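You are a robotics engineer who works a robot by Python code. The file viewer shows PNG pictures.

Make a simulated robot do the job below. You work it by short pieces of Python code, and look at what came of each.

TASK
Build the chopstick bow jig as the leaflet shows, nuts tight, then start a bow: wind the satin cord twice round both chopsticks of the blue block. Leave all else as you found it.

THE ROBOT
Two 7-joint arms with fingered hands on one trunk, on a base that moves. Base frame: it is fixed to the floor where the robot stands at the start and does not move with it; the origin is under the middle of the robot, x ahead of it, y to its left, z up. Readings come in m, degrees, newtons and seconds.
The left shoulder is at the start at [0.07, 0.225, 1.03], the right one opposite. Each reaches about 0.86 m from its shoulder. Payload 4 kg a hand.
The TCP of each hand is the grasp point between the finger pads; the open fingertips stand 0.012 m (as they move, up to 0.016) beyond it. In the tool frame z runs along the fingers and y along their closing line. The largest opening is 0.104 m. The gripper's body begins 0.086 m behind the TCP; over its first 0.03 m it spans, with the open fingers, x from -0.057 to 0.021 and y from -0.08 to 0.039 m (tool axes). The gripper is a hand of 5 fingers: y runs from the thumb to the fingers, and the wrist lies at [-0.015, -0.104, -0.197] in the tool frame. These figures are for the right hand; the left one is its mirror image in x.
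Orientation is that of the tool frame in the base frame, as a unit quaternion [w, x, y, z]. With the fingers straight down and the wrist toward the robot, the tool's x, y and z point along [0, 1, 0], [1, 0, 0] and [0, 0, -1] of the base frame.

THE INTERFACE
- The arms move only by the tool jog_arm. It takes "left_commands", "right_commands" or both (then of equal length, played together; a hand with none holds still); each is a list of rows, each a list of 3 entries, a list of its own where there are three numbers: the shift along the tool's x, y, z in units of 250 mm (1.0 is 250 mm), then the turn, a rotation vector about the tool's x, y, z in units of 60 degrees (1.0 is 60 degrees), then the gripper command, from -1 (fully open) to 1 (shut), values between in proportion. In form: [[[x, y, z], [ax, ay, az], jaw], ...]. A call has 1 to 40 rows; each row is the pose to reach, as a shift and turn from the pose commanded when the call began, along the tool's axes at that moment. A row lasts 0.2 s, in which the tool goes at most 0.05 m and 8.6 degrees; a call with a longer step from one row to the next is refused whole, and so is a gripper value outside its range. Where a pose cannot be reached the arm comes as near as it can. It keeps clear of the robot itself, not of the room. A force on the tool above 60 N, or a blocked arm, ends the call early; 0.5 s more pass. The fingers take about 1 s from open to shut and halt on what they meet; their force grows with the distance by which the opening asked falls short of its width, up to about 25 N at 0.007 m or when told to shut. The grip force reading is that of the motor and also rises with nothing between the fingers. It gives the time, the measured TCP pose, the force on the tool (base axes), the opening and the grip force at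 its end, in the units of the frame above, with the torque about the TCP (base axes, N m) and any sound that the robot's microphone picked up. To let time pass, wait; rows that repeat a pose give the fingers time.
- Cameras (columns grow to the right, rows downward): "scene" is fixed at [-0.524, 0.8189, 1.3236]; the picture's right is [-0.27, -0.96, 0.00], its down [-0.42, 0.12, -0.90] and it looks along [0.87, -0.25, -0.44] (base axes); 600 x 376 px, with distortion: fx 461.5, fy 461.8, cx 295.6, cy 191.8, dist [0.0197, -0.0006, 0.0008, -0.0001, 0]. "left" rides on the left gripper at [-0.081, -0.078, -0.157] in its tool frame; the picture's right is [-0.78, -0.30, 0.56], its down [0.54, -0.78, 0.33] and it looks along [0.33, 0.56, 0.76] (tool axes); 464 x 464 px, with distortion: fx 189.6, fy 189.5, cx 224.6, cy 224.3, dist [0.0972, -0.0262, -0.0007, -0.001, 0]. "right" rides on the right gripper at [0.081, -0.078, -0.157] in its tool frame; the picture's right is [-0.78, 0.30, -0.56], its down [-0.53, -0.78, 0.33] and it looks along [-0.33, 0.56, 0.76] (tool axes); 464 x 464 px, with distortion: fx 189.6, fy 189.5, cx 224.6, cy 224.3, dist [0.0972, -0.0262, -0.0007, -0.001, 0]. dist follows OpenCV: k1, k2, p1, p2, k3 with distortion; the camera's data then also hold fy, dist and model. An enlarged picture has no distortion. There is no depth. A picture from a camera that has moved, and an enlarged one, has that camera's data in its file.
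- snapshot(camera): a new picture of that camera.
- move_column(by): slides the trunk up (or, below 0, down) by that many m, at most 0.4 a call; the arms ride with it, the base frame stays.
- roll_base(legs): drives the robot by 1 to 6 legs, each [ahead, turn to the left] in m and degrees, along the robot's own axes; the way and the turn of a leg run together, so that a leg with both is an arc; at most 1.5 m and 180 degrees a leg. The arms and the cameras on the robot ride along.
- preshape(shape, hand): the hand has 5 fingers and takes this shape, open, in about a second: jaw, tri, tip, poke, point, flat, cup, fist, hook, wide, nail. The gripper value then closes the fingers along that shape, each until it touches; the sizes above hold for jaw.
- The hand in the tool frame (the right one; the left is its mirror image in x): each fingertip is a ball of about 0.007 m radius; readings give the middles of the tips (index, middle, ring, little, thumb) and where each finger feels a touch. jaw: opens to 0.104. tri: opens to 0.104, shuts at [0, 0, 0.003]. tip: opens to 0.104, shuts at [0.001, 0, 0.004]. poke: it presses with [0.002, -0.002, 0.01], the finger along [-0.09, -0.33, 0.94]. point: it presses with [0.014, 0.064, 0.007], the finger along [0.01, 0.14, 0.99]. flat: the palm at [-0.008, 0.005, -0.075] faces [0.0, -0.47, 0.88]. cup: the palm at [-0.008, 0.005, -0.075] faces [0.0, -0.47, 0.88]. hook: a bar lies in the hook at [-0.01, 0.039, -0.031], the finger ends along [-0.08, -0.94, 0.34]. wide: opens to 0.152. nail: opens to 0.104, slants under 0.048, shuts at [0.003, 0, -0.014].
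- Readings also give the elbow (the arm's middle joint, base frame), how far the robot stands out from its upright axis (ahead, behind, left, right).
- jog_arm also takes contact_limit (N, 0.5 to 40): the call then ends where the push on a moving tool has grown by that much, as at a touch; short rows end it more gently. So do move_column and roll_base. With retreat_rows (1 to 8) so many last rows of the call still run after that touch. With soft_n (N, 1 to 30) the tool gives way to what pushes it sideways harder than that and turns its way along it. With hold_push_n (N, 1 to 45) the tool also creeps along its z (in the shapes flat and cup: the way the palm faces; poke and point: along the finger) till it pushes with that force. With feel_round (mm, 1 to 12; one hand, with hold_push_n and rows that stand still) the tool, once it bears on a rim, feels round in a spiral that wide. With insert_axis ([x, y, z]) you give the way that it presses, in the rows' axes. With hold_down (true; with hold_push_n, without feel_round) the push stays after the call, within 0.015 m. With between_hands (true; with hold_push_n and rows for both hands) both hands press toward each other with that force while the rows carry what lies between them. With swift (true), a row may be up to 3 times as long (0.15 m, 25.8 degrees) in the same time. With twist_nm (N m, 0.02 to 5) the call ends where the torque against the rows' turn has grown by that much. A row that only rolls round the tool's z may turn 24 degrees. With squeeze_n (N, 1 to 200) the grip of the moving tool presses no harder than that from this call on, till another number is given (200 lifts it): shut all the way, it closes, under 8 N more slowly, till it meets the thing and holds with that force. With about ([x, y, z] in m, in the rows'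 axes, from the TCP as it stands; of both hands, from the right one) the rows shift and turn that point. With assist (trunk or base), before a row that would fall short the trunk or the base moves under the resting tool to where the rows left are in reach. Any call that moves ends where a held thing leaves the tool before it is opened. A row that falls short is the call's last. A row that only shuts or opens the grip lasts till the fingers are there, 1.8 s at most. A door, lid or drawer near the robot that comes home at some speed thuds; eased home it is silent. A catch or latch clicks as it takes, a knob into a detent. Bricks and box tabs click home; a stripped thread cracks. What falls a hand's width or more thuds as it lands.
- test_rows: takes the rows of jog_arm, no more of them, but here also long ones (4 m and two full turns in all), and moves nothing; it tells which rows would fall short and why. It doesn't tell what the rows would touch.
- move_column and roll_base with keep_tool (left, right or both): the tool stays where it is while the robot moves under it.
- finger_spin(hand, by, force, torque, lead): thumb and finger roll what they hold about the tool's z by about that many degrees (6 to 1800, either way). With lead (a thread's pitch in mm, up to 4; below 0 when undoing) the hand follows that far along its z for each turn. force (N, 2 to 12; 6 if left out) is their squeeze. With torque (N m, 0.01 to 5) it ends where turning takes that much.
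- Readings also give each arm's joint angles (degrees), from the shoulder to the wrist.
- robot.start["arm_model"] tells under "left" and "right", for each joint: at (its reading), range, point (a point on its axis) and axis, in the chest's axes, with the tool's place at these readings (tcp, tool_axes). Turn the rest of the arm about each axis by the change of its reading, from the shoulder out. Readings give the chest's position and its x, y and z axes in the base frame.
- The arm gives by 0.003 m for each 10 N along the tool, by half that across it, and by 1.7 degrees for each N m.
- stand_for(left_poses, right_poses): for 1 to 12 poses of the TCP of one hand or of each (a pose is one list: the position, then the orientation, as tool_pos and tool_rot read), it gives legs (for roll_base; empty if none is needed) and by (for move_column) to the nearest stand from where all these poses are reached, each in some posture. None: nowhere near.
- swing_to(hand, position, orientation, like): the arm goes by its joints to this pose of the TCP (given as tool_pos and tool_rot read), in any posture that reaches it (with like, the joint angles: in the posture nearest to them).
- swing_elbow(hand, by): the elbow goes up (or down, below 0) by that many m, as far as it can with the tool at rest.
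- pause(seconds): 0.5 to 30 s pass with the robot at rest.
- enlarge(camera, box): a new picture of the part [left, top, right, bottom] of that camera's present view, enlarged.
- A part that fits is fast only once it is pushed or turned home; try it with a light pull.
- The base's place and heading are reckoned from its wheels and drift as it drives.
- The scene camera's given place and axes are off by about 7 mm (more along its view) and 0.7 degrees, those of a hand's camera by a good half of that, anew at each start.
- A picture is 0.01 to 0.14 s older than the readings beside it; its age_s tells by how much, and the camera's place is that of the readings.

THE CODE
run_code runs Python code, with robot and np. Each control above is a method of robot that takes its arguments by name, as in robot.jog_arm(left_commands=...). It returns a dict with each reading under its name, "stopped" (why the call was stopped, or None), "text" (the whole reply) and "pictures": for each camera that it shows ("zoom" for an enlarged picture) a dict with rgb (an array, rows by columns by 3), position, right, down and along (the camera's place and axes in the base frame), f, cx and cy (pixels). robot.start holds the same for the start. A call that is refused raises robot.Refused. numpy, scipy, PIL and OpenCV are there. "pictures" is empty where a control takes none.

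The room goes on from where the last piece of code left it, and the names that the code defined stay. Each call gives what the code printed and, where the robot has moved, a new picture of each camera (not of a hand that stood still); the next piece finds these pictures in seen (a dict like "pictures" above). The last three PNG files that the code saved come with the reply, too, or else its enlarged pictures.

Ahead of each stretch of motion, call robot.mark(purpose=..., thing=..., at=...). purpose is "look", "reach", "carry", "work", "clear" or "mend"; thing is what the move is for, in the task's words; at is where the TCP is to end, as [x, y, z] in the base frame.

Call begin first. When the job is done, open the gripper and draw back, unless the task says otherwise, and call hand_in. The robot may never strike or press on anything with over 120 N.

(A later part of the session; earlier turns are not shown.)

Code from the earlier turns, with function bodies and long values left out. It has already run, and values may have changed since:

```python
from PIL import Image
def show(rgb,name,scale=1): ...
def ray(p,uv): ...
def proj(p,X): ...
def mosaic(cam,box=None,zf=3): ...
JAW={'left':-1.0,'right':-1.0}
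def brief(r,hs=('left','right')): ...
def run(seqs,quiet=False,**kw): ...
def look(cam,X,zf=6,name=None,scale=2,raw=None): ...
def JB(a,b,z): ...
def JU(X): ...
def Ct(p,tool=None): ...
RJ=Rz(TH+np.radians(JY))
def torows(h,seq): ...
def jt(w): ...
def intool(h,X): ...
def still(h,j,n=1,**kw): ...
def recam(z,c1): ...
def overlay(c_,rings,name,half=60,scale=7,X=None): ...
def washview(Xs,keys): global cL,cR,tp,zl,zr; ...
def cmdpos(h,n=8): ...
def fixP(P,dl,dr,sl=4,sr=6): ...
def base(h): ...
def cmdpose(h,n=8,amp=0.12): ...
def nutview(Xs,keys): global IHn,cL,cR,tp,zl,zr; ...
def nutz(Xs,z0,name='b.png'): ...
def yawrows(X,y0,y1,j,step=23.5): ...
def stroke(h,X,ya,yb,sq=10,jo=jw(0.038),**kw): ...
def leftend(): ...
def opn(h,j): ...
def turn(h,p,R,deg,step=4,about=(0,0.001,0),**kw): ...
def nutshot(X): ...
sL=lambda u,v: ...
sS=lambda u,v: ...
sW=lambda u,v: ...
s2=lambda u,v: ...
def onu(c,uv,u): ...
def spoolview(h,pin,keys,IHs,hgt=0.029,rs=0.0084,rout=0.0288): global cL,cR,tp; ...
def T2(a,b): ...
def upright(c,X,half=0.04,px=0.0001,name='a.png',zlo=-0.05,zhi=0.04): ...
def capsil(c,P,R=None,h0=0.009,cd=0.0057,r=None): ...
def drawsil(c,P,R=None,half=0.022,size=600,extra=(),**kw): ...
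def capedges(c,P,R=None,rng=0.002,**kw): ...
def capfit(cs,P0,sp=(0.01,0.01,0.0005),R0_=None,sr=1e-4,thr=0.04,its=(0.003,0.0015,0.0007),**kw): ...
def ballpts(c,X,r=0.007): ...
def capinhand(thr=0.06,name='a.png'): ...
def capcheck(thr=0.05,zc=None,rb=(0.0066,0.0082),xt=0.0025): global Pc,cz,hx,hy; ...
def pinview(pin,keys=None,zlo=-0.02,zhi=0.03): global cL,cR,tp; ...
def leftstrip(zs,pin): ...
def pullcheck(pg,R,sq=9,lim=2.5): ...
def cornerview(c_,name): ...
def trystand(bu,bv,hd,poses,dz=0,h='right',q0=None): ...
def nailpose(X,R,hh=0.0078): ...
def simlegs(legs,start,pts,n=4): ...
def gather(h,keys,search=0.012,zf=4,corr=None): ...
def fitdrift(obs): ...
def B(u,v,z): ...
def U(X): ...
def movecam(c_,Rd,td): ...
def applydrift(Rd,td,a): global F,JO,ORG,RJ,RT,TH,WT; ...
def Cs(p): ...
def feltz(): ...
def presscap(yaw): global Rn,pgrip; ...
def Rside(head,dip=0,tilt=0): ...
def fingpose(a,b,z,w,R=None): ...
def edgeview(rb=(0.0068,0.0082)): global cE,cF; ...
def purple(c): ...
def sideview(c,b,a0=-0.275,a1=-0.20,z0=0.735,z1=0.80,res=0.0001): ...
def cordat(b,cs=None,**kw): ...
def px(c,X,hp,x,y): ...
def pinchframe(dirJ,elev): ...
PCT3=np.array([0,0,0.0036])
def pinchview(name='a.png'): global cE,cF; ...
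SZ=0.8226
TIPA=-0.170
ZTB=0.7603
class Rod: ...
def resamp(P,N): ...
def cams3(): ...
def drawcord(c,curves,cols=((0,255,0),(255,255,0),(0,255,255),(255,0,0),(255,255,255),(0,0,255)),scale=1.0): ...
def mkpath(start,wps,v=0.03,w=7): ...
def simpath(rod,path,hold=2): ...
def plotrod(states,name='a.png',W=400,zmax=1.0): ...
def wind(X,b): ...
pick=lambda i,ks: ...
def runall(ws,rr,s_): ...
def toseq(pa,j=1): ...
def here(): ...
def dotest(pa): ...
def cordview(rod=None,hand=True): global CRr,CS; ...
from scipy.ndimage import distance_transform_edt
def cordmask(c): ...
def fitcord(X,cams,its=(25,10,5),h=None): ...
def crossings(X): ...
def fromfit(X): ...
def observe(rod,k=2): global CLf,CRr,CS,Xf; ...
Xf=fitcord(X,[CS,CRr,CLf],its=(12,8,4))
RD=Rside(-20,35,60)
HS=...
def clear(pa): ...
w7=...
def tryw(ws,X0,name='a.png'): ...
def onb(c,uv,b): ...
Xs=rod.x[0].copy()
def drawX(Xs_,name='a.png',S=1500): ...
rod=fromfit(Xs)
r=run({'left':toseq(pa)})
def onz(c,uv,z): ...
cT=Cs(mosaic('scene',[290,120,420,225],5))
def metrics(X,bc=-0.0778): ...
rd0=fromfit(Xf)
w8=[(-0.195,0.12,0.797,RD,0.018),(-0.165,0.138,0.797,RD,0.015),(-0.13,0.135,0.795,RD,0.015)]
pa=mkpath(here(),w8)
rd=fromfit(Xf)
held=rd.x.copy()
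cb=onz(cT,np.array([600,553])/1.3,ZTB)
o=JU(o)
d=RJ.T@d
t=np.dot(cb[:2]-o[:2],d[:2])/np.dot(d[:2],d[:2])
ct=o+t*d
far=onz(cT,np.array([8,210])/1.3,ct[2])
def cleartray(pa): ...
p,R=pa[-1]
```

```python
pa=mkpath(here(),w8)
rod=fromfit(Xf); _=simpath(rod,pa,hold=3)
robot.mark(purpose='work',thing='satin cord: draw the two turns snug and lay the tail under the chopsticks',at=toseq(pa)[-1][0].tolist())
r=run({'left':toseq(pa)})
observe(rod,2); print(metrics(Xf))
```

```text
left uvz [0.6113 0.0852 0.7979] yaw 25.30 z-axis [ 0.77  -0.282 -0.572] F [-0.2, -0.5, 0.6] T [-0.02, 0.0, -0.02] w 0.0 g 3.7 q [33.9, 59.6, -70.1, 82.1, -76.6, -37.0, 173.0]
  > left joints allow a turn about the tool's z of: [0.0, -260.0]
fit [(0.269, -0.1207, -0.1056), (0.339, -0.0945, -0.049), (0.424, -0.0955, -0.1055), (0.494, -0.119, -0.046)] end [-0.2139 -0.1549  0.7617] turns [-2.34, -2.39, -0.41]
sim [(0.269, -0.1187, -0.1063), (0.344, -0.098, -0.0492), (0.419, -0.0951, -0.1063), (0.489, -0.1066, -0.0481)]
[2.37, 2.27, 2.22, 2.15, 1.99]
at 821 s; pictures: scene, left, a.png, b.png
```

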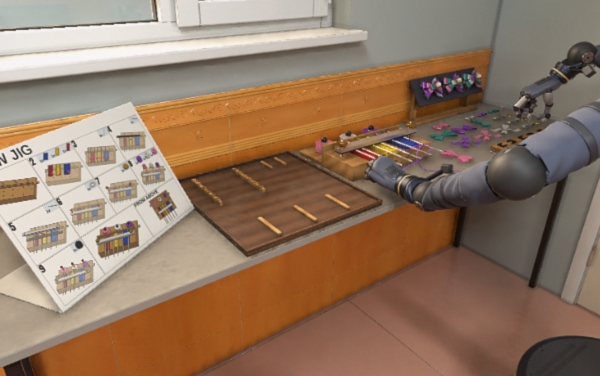

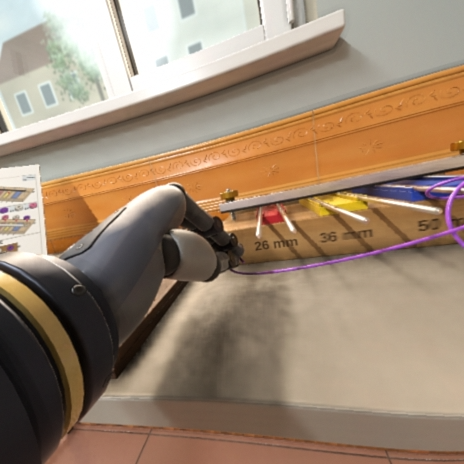

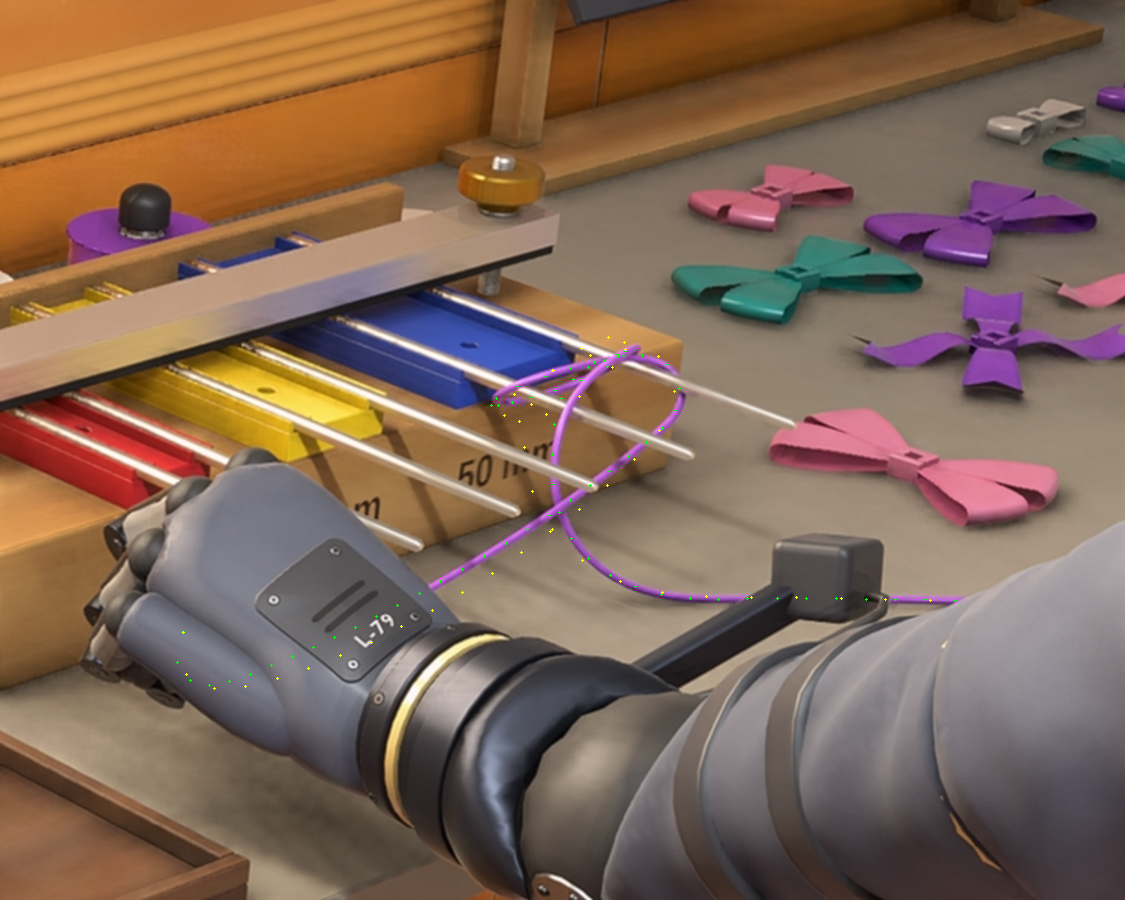

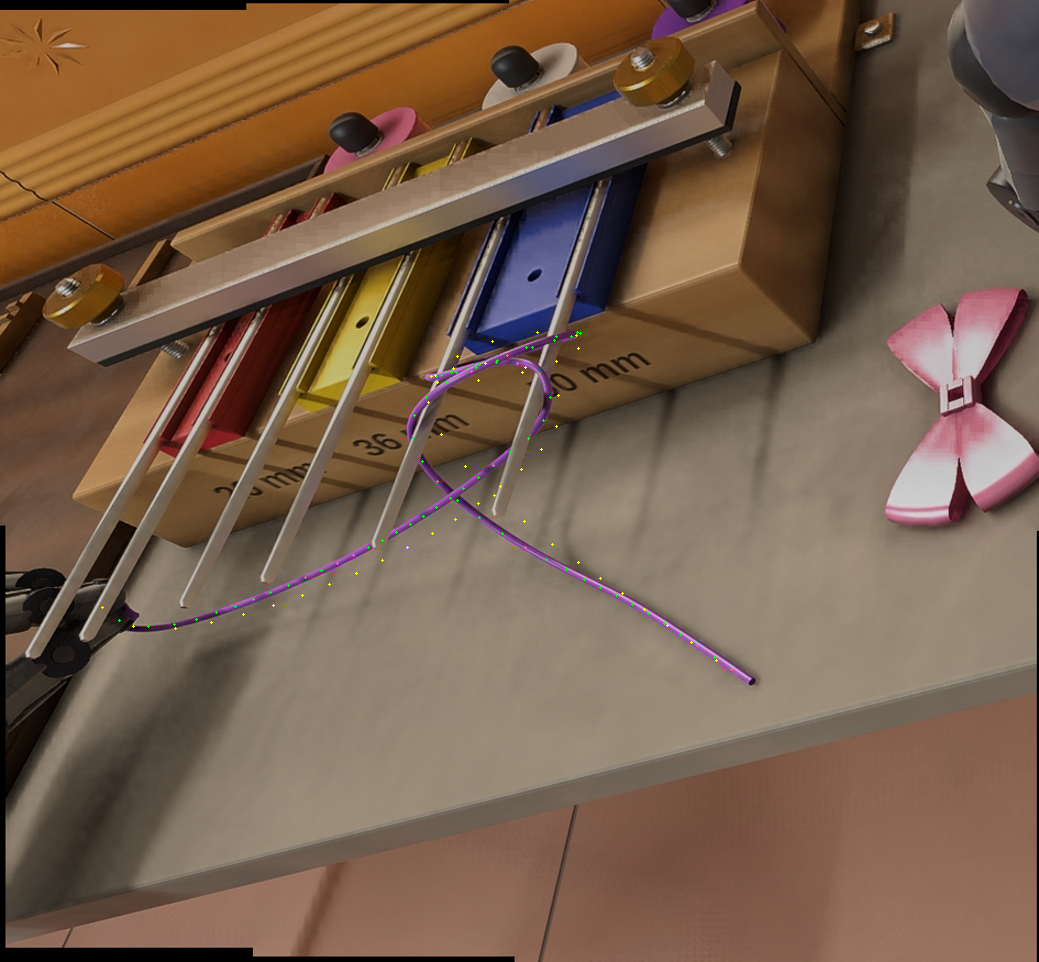

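```python
Xc=JB(-0.11,-0.078,0.812)
c1=Cs(look('scene',Xc,6)); c2=Ct(look('right',Xc,6),base('right')); c3=Ct(look('left',Xc,4),base('left'))
def cropat(c,X,hp,out=800):
    u,v=proj(c,X)[0]; x0,y0=int(u-hp),int(v-hp)
    im=Image.fromarray(np.asarray(c['rgb']).astype(np.uint8)).crop((x0,y0,x0+2*hp,y0+2*hp)).resize((out,out),Image.BICUBIC); return (255*(np.asarray(im)/255.)**0.8).astype(np.uint8)
show(np.hstack([cropat(c1,Xc,80),np.rot90(cropat(c2,Xc,130))]),'a.png'); show(c3['rgb'],'b.png',2)
rd=fromfit(Xf); rd.free(2.0)
for k in range(4): print(crossings(rd.x[k]),metrics(rd.x[k]))
```

```text
[(0.269, -0.1153, -0.1075), (0.339, -0.0949, -0.0492), (0.429, -0.0966, -0.1065), (0.499, -0.122, -0.0482)] [2.34, 2.24, 2.15, 1.99, 1.71]
[(0.259, -0.1153, -0.1072), (0.329, -0.1003, -0.0486), (0.449, -0.1093, -0.1068), (0.519, -0.1365, -0.0481)] [2.33, 2.16, 2.08, 1.97, 1.72]
[(0.264, -0.1182, -0.1076), (0.339, -0.0959, -0.0493), (0.424, -0.0958, -0.1064), (0.499, -0.1224, -0.0483)] [2.34, 2.24, 2.15, 2.02, 1.71]
[(0.254, -0.1242, -0.1075), (0.329, -0.1002, -0.0491), (0.439, -0.0997, -0.1067), (0.514, -0.1328, -0.0481)] [2.34, 2.17, 2.09, 1.99, 1.72]
at 821 s; pictures: a.png, b.png
```

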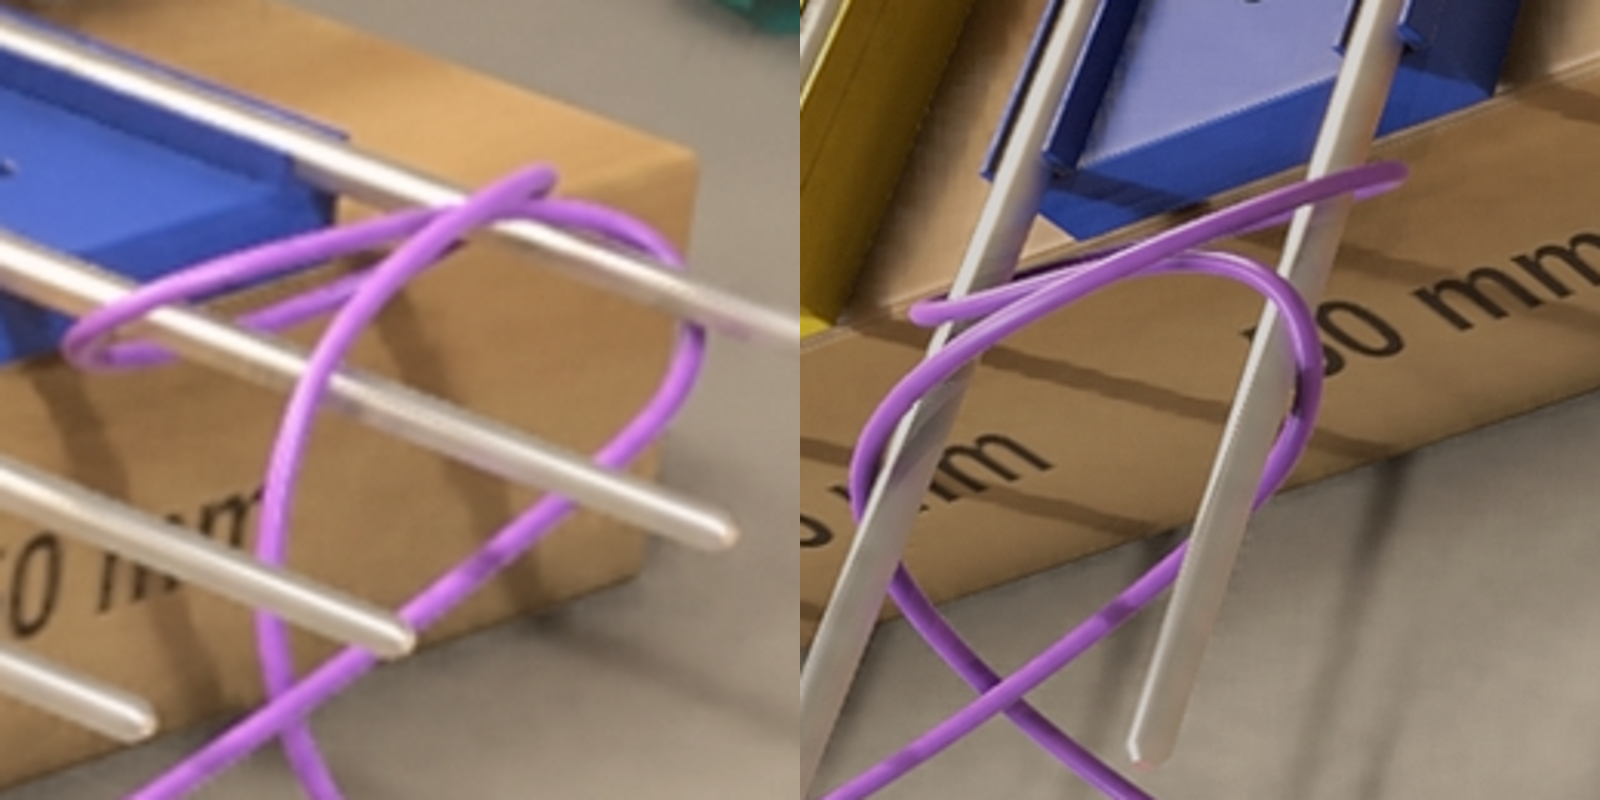

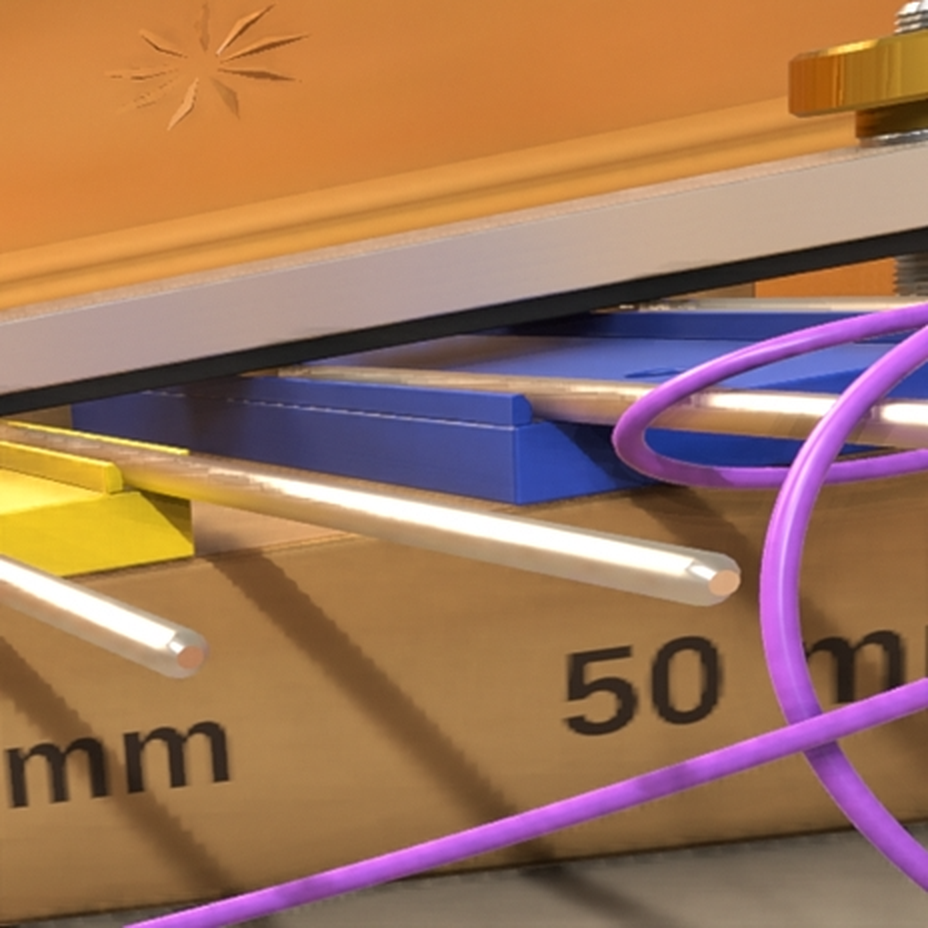

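```python
robot.mark(purpose='clear',thing='satin cord: let go of the end',at=base('left')[0].tolist())
r=opn('left',jt(0.024)); brief(r,['left'])
cordview(); pinchview('c.png')
```

```text
left uvz [0.611  0.0852 0.798 ] yaw 25.30 z-axis [ 0.77  -0.282 -0.572] F [0.3, 0.0, -0.5] T [0.01, 0.01, 0.03] w 0.0259 g 0.0 q [33.9, 59.7, -70.1, 82.2, -76.5, -37.0, 172.9]
  > left_mean force: [0.18, 0.22, -0.04]
  > right_mean force: [0.3, 0.02, -0.01]
  > left joints allow a turn about the tool's z of: [0.0, -260.0]
at 822 s; pictures: scene, left, a.png, b.png, c.png
```

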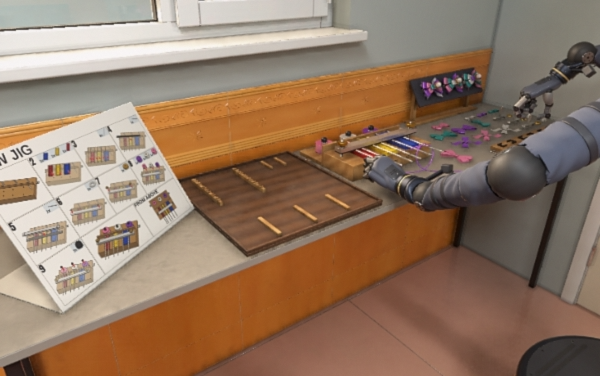

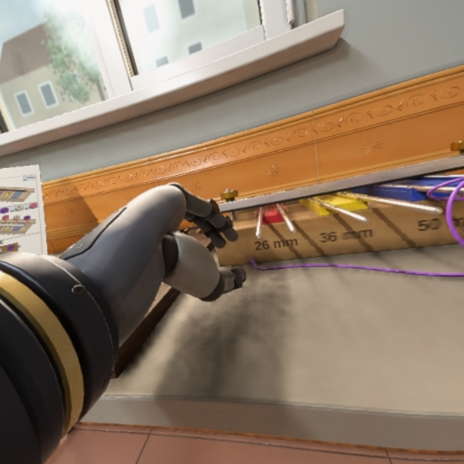

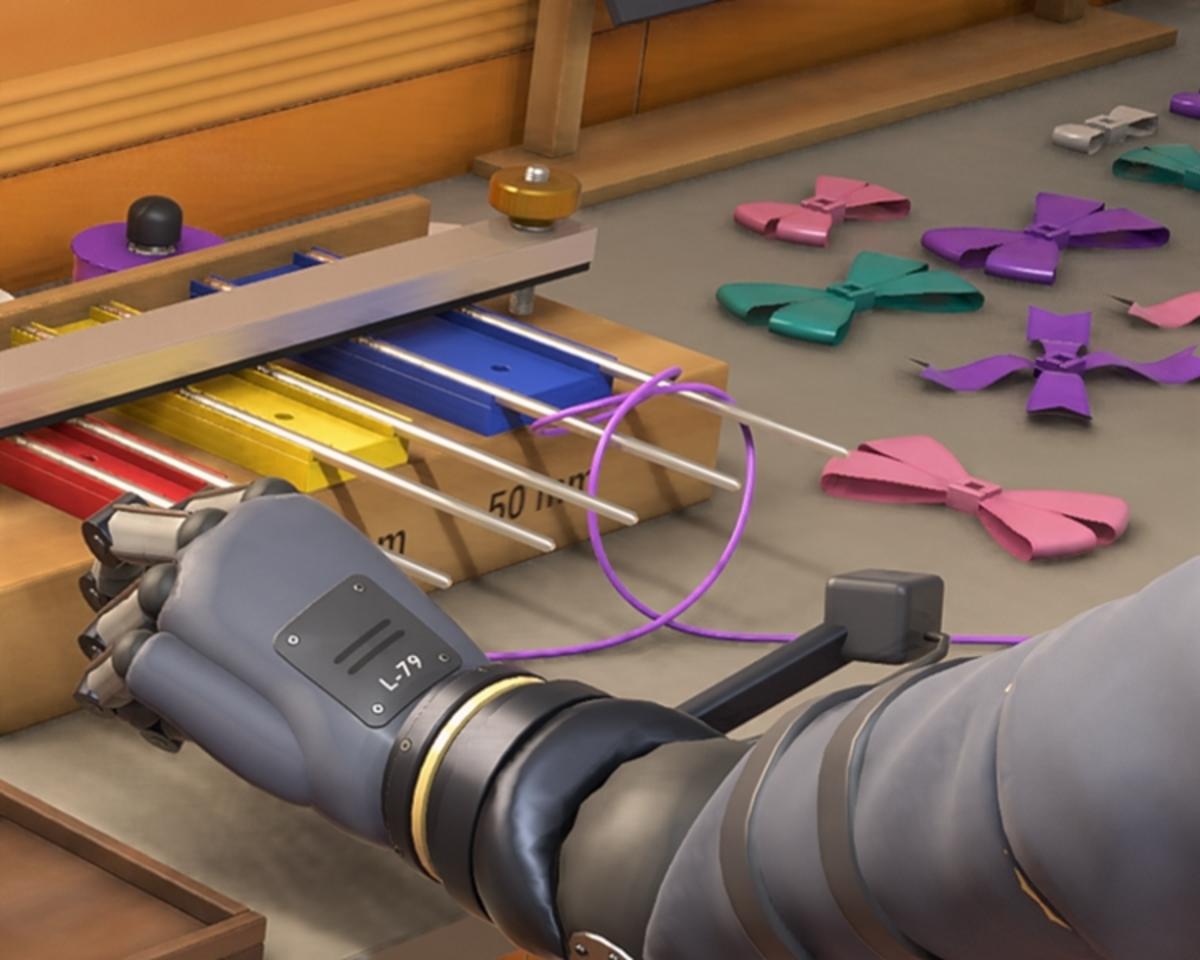

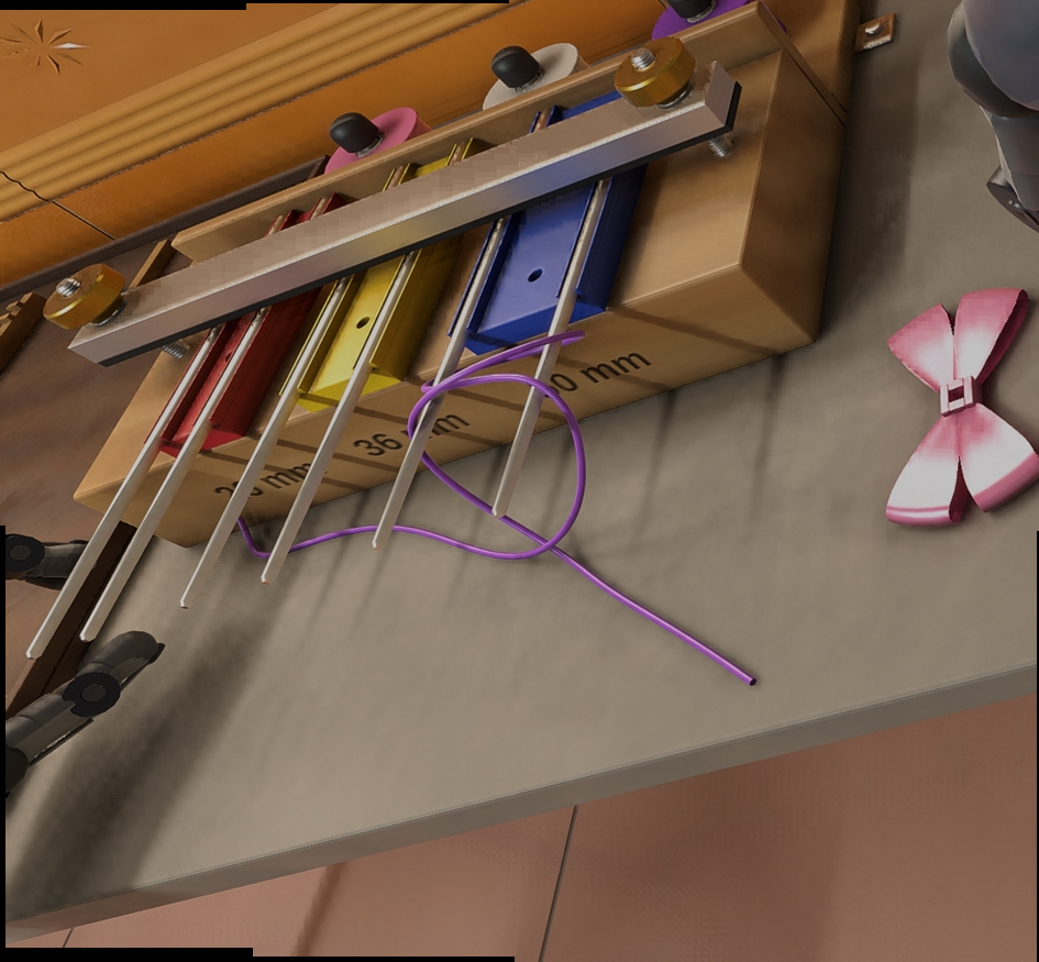

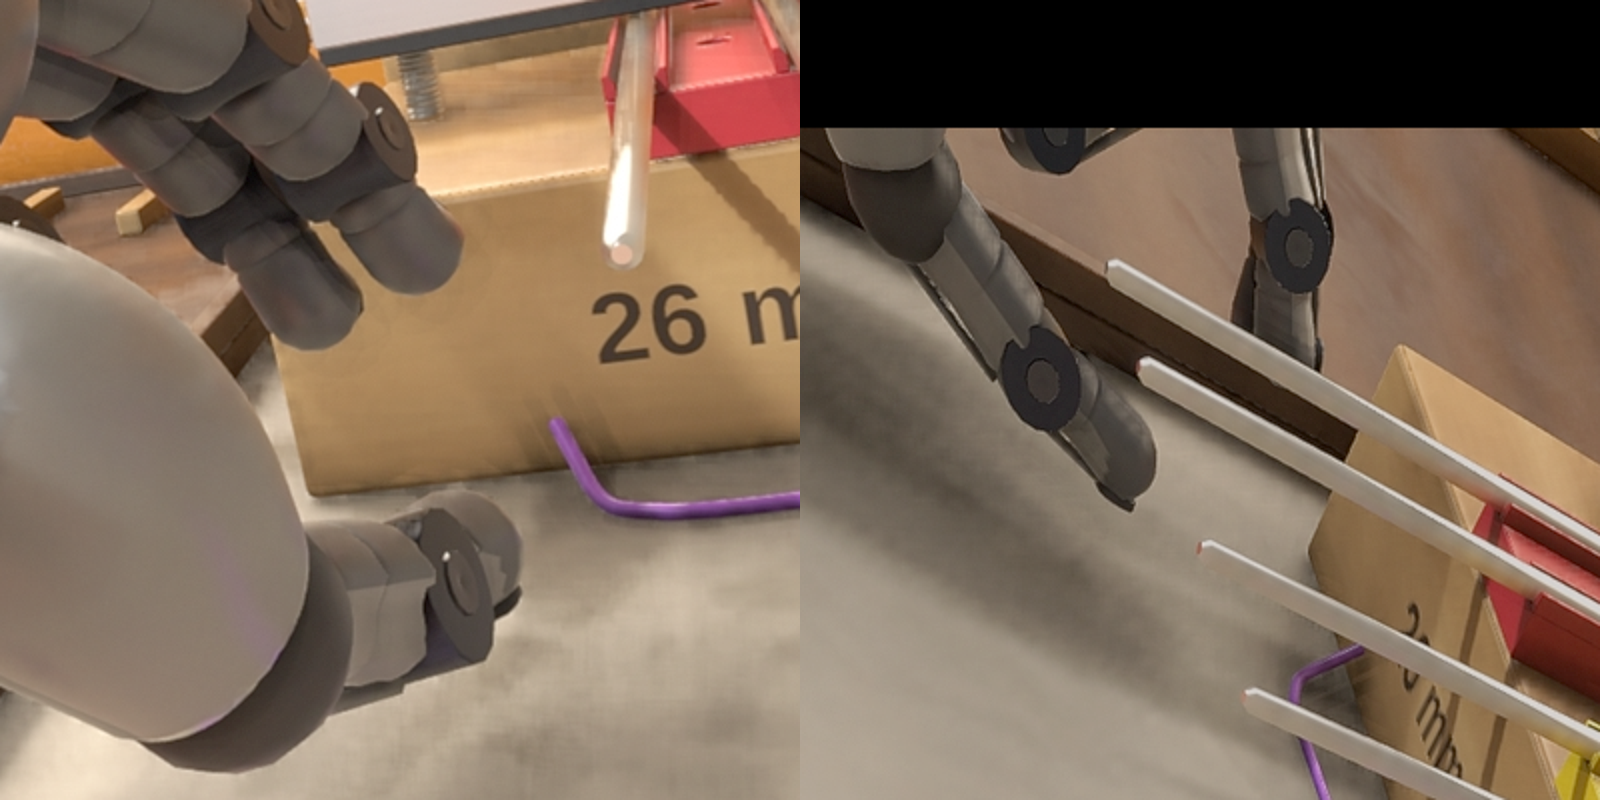

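```python
pL,RL=base('left'); pR,RR=base('right')
n=8; s_=(1-np.cos(np.pi*np.arange(1,n+1)/n))/2
dL=-RL[:,2]*0.17+np.array([0,0,0.03]); dR=RJ@np.array([-0.07,0,0.05])
jl=np.interp(s_,[0,0.3,1],[JAW['left'],JAW['left'],-1]); jr=np.interp(s_,[0,1],[JAW['right'],-1])
sq={'left':[(pL+dL*s,RL,float(j)) for s,j in zip(s_,jl)],'right':[(pR+dR*s,RR,float(j)) for s,j in zip(s_,jr)]}
pa=[(JU(p+R@PCT3),R) for p,R,j in sq['left']]; print(clear(pa),cleartray(pa))
tr=robot.test_rows(left_commands=torows('left',sq['left']),right_commands=torows('right',sq['right']))['text']; print(tr.split('\n')[0])
if 'every row is in reach' in tr:
    robot.mark(purpose='clear',thing='hands clear of the jig and the satin cord',at=(pL+dL).tolist())
    r=run(sq)
    CS=Cs(mosaic('scene',[330,100,480,215],6)); show(CS['rgb'],'a.png',1.4)
    CLf=Ct(mosaic('left',[200,150,464,330],4),base('left')); show(CLf['rgb'],'b.png',1.2)
    CRr=Ct(mosaic('right',[120,10,290,230],5),base('right')); show(np.rot90(CRr['rgb'],1),'c.png',1.1)
```

```text
[0.024 0.019 0.3   0.4  ] [0.031 0.05 ]
every row is in reach
left uvz [0.4813 0.1342 0.9256] yaw 25.28 z-axis [ 0.771 -0.279 -0.573] F [0.7, 0.7, 0.2] T [-0.02, -0.02, 0.0] w 0.1039 g 0.0 q [-34.7, 56.3, 19.3, 116.0, -51.9, -9.1, 133.2]
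right uvz [ 0.4214 -0.4384  0.9387] yaw 50.83 z-axis [ 0.001 -0.003 -1.   ] F [0.2, 0.2, 0.9] T [-0.01, 0.0, 0.02] w 0.0981 g 0.1 q [63.4, 61.0, -62.1, 128.0, 74.0, -65.0, 13.9]
  > left joints allow a turn about the tool's z of: [280.0, -150.0]
  > right joints allow a turn about the tool's z of: [140.0, -200.0]
at 828 s; pictures: scene, right, left, a.png, b.png, c.png
```

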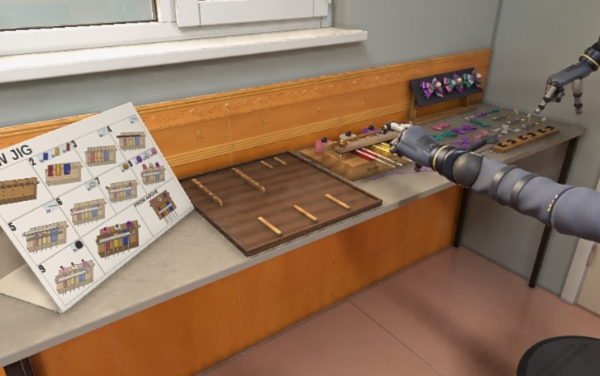

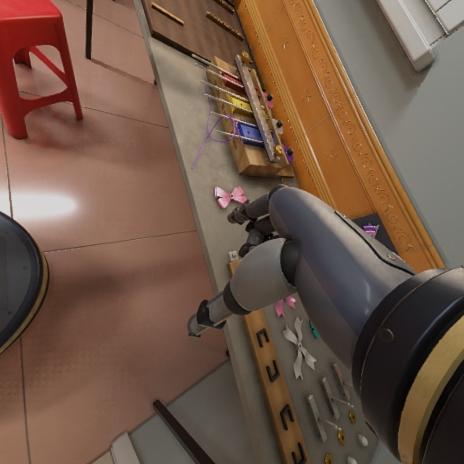

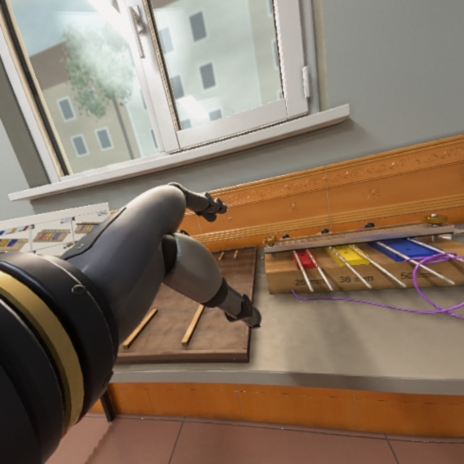

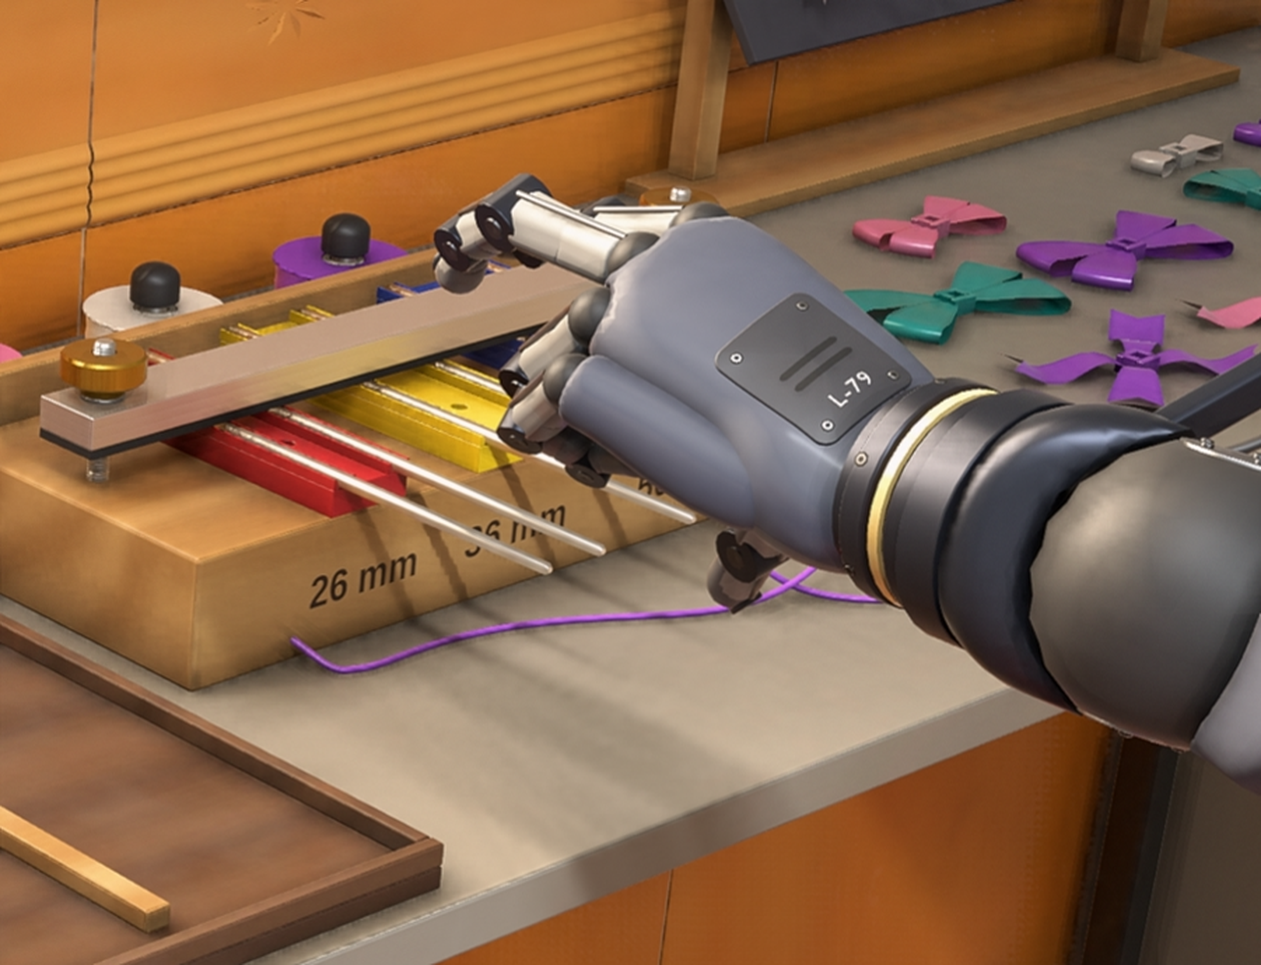

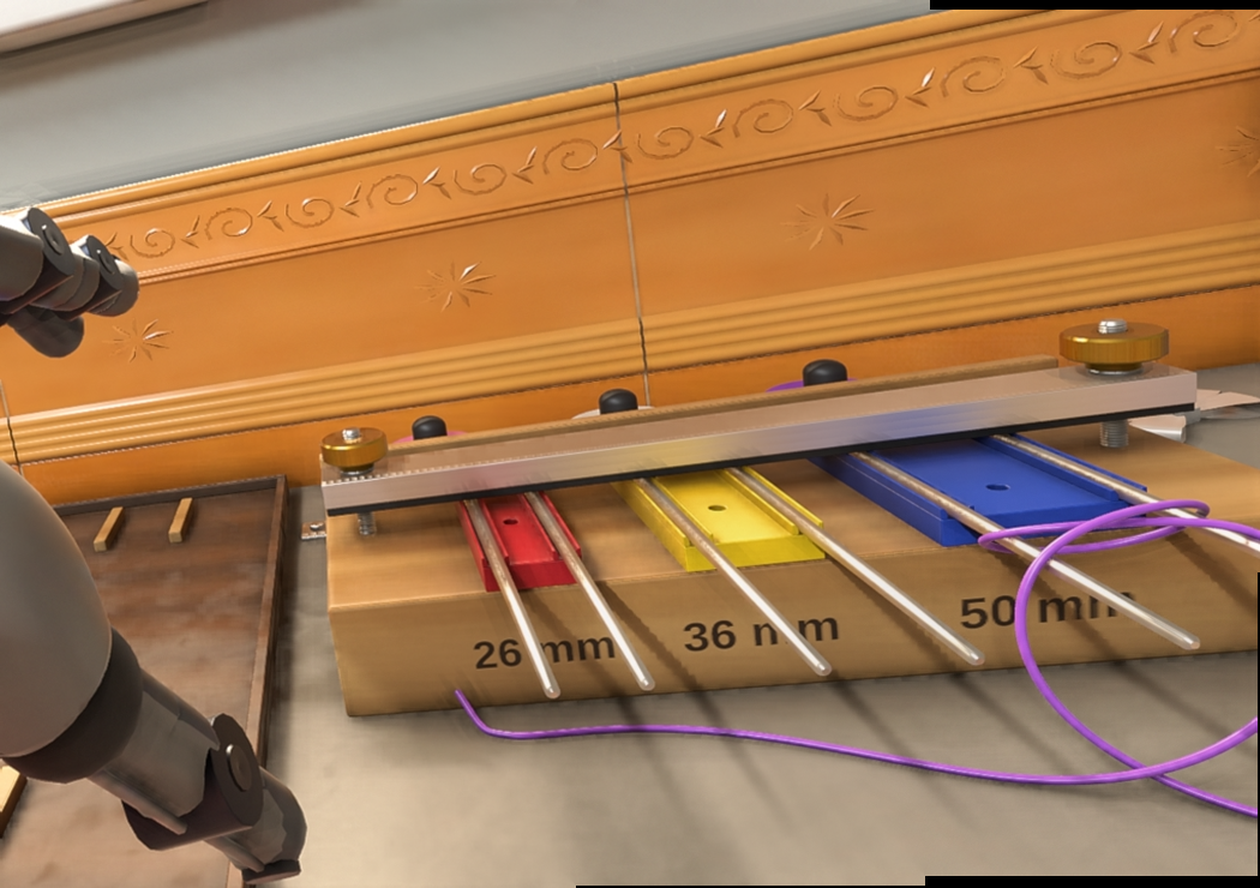

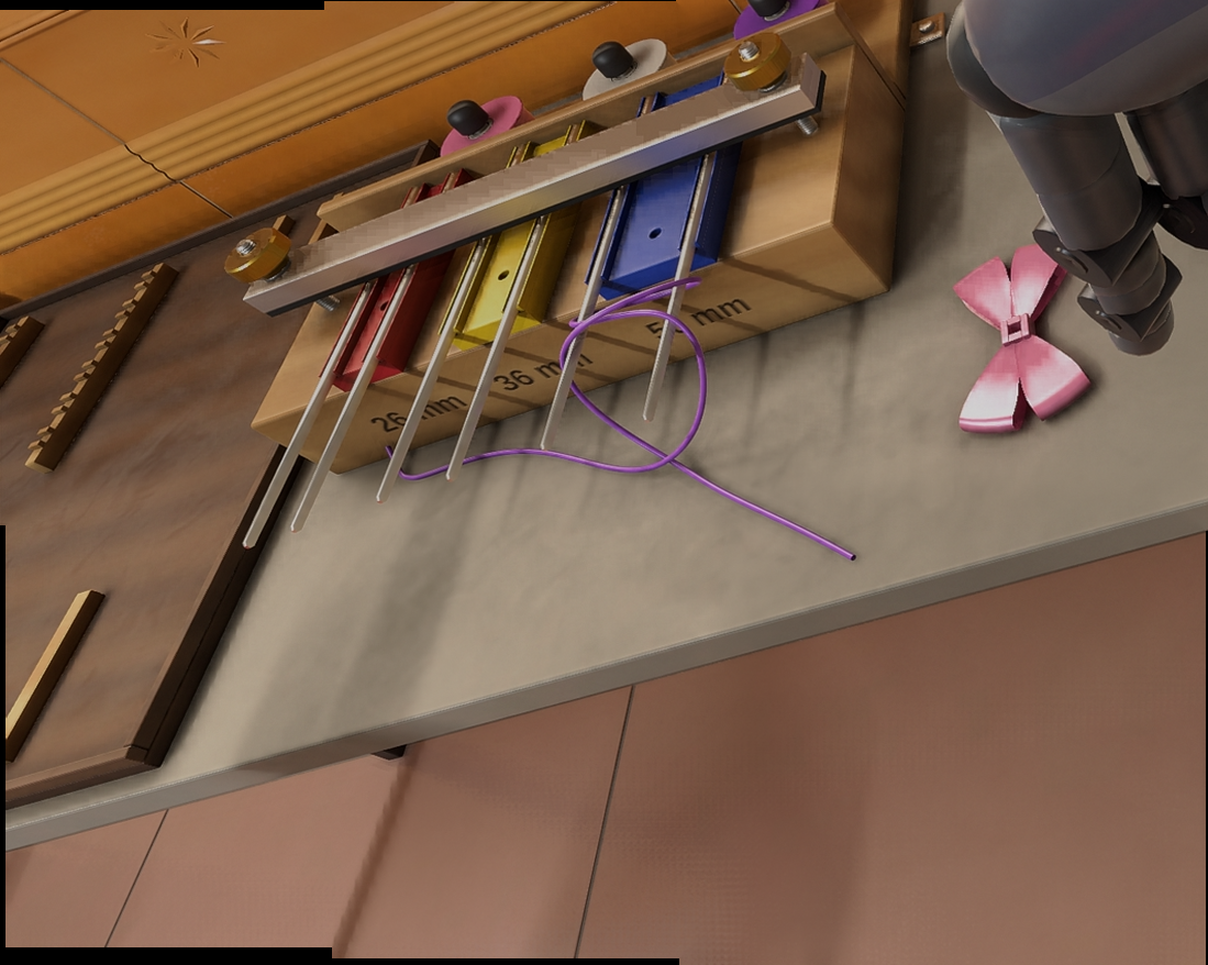

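```python
Xc=JB(-0.12,-0.078,0.80)
z0=Ct(look('right',Xc,6),base('right'))
r=robot.pause(seconds=10)
z1=Ct(look('right',Xc,6),base('right'))
m0,m1=cordmask(z0),cordmask(z1); dtf=distance_transform_edt(~m0); print('cord shift px (max, 99%)',dtf[m1].max(),np.percentile(dtf[m1],99),'mm/px',1000*np.linalg.norm(Xc-z1['position'])/z1['f'])
show(np.hstack([np.rot90(cropat(z0,Xc,170,700)),np.rot90(cropat(z1,Xc,170,700))]),'a.png')
show(mosaic('scene',[0,100,200,315],5)['rgb'],'b.png',1.3)
s0=np.asarray(robot.start['pictures']['scene']['rgb']); s1=np.asarray(robot.snapshot(camera='scene')['pictures']['scene']['rgb'])
show(np.vstack([s0[50:260,170:600],s1[50:260,170:600]]),'c.png',3)
```

```text
cord shift px (max, 99%) 28.30194339616981 4.47213595499958 mm/px 0.46558077747866766
at 838 s; pictures: scene, a.png, b.png, c.png
```

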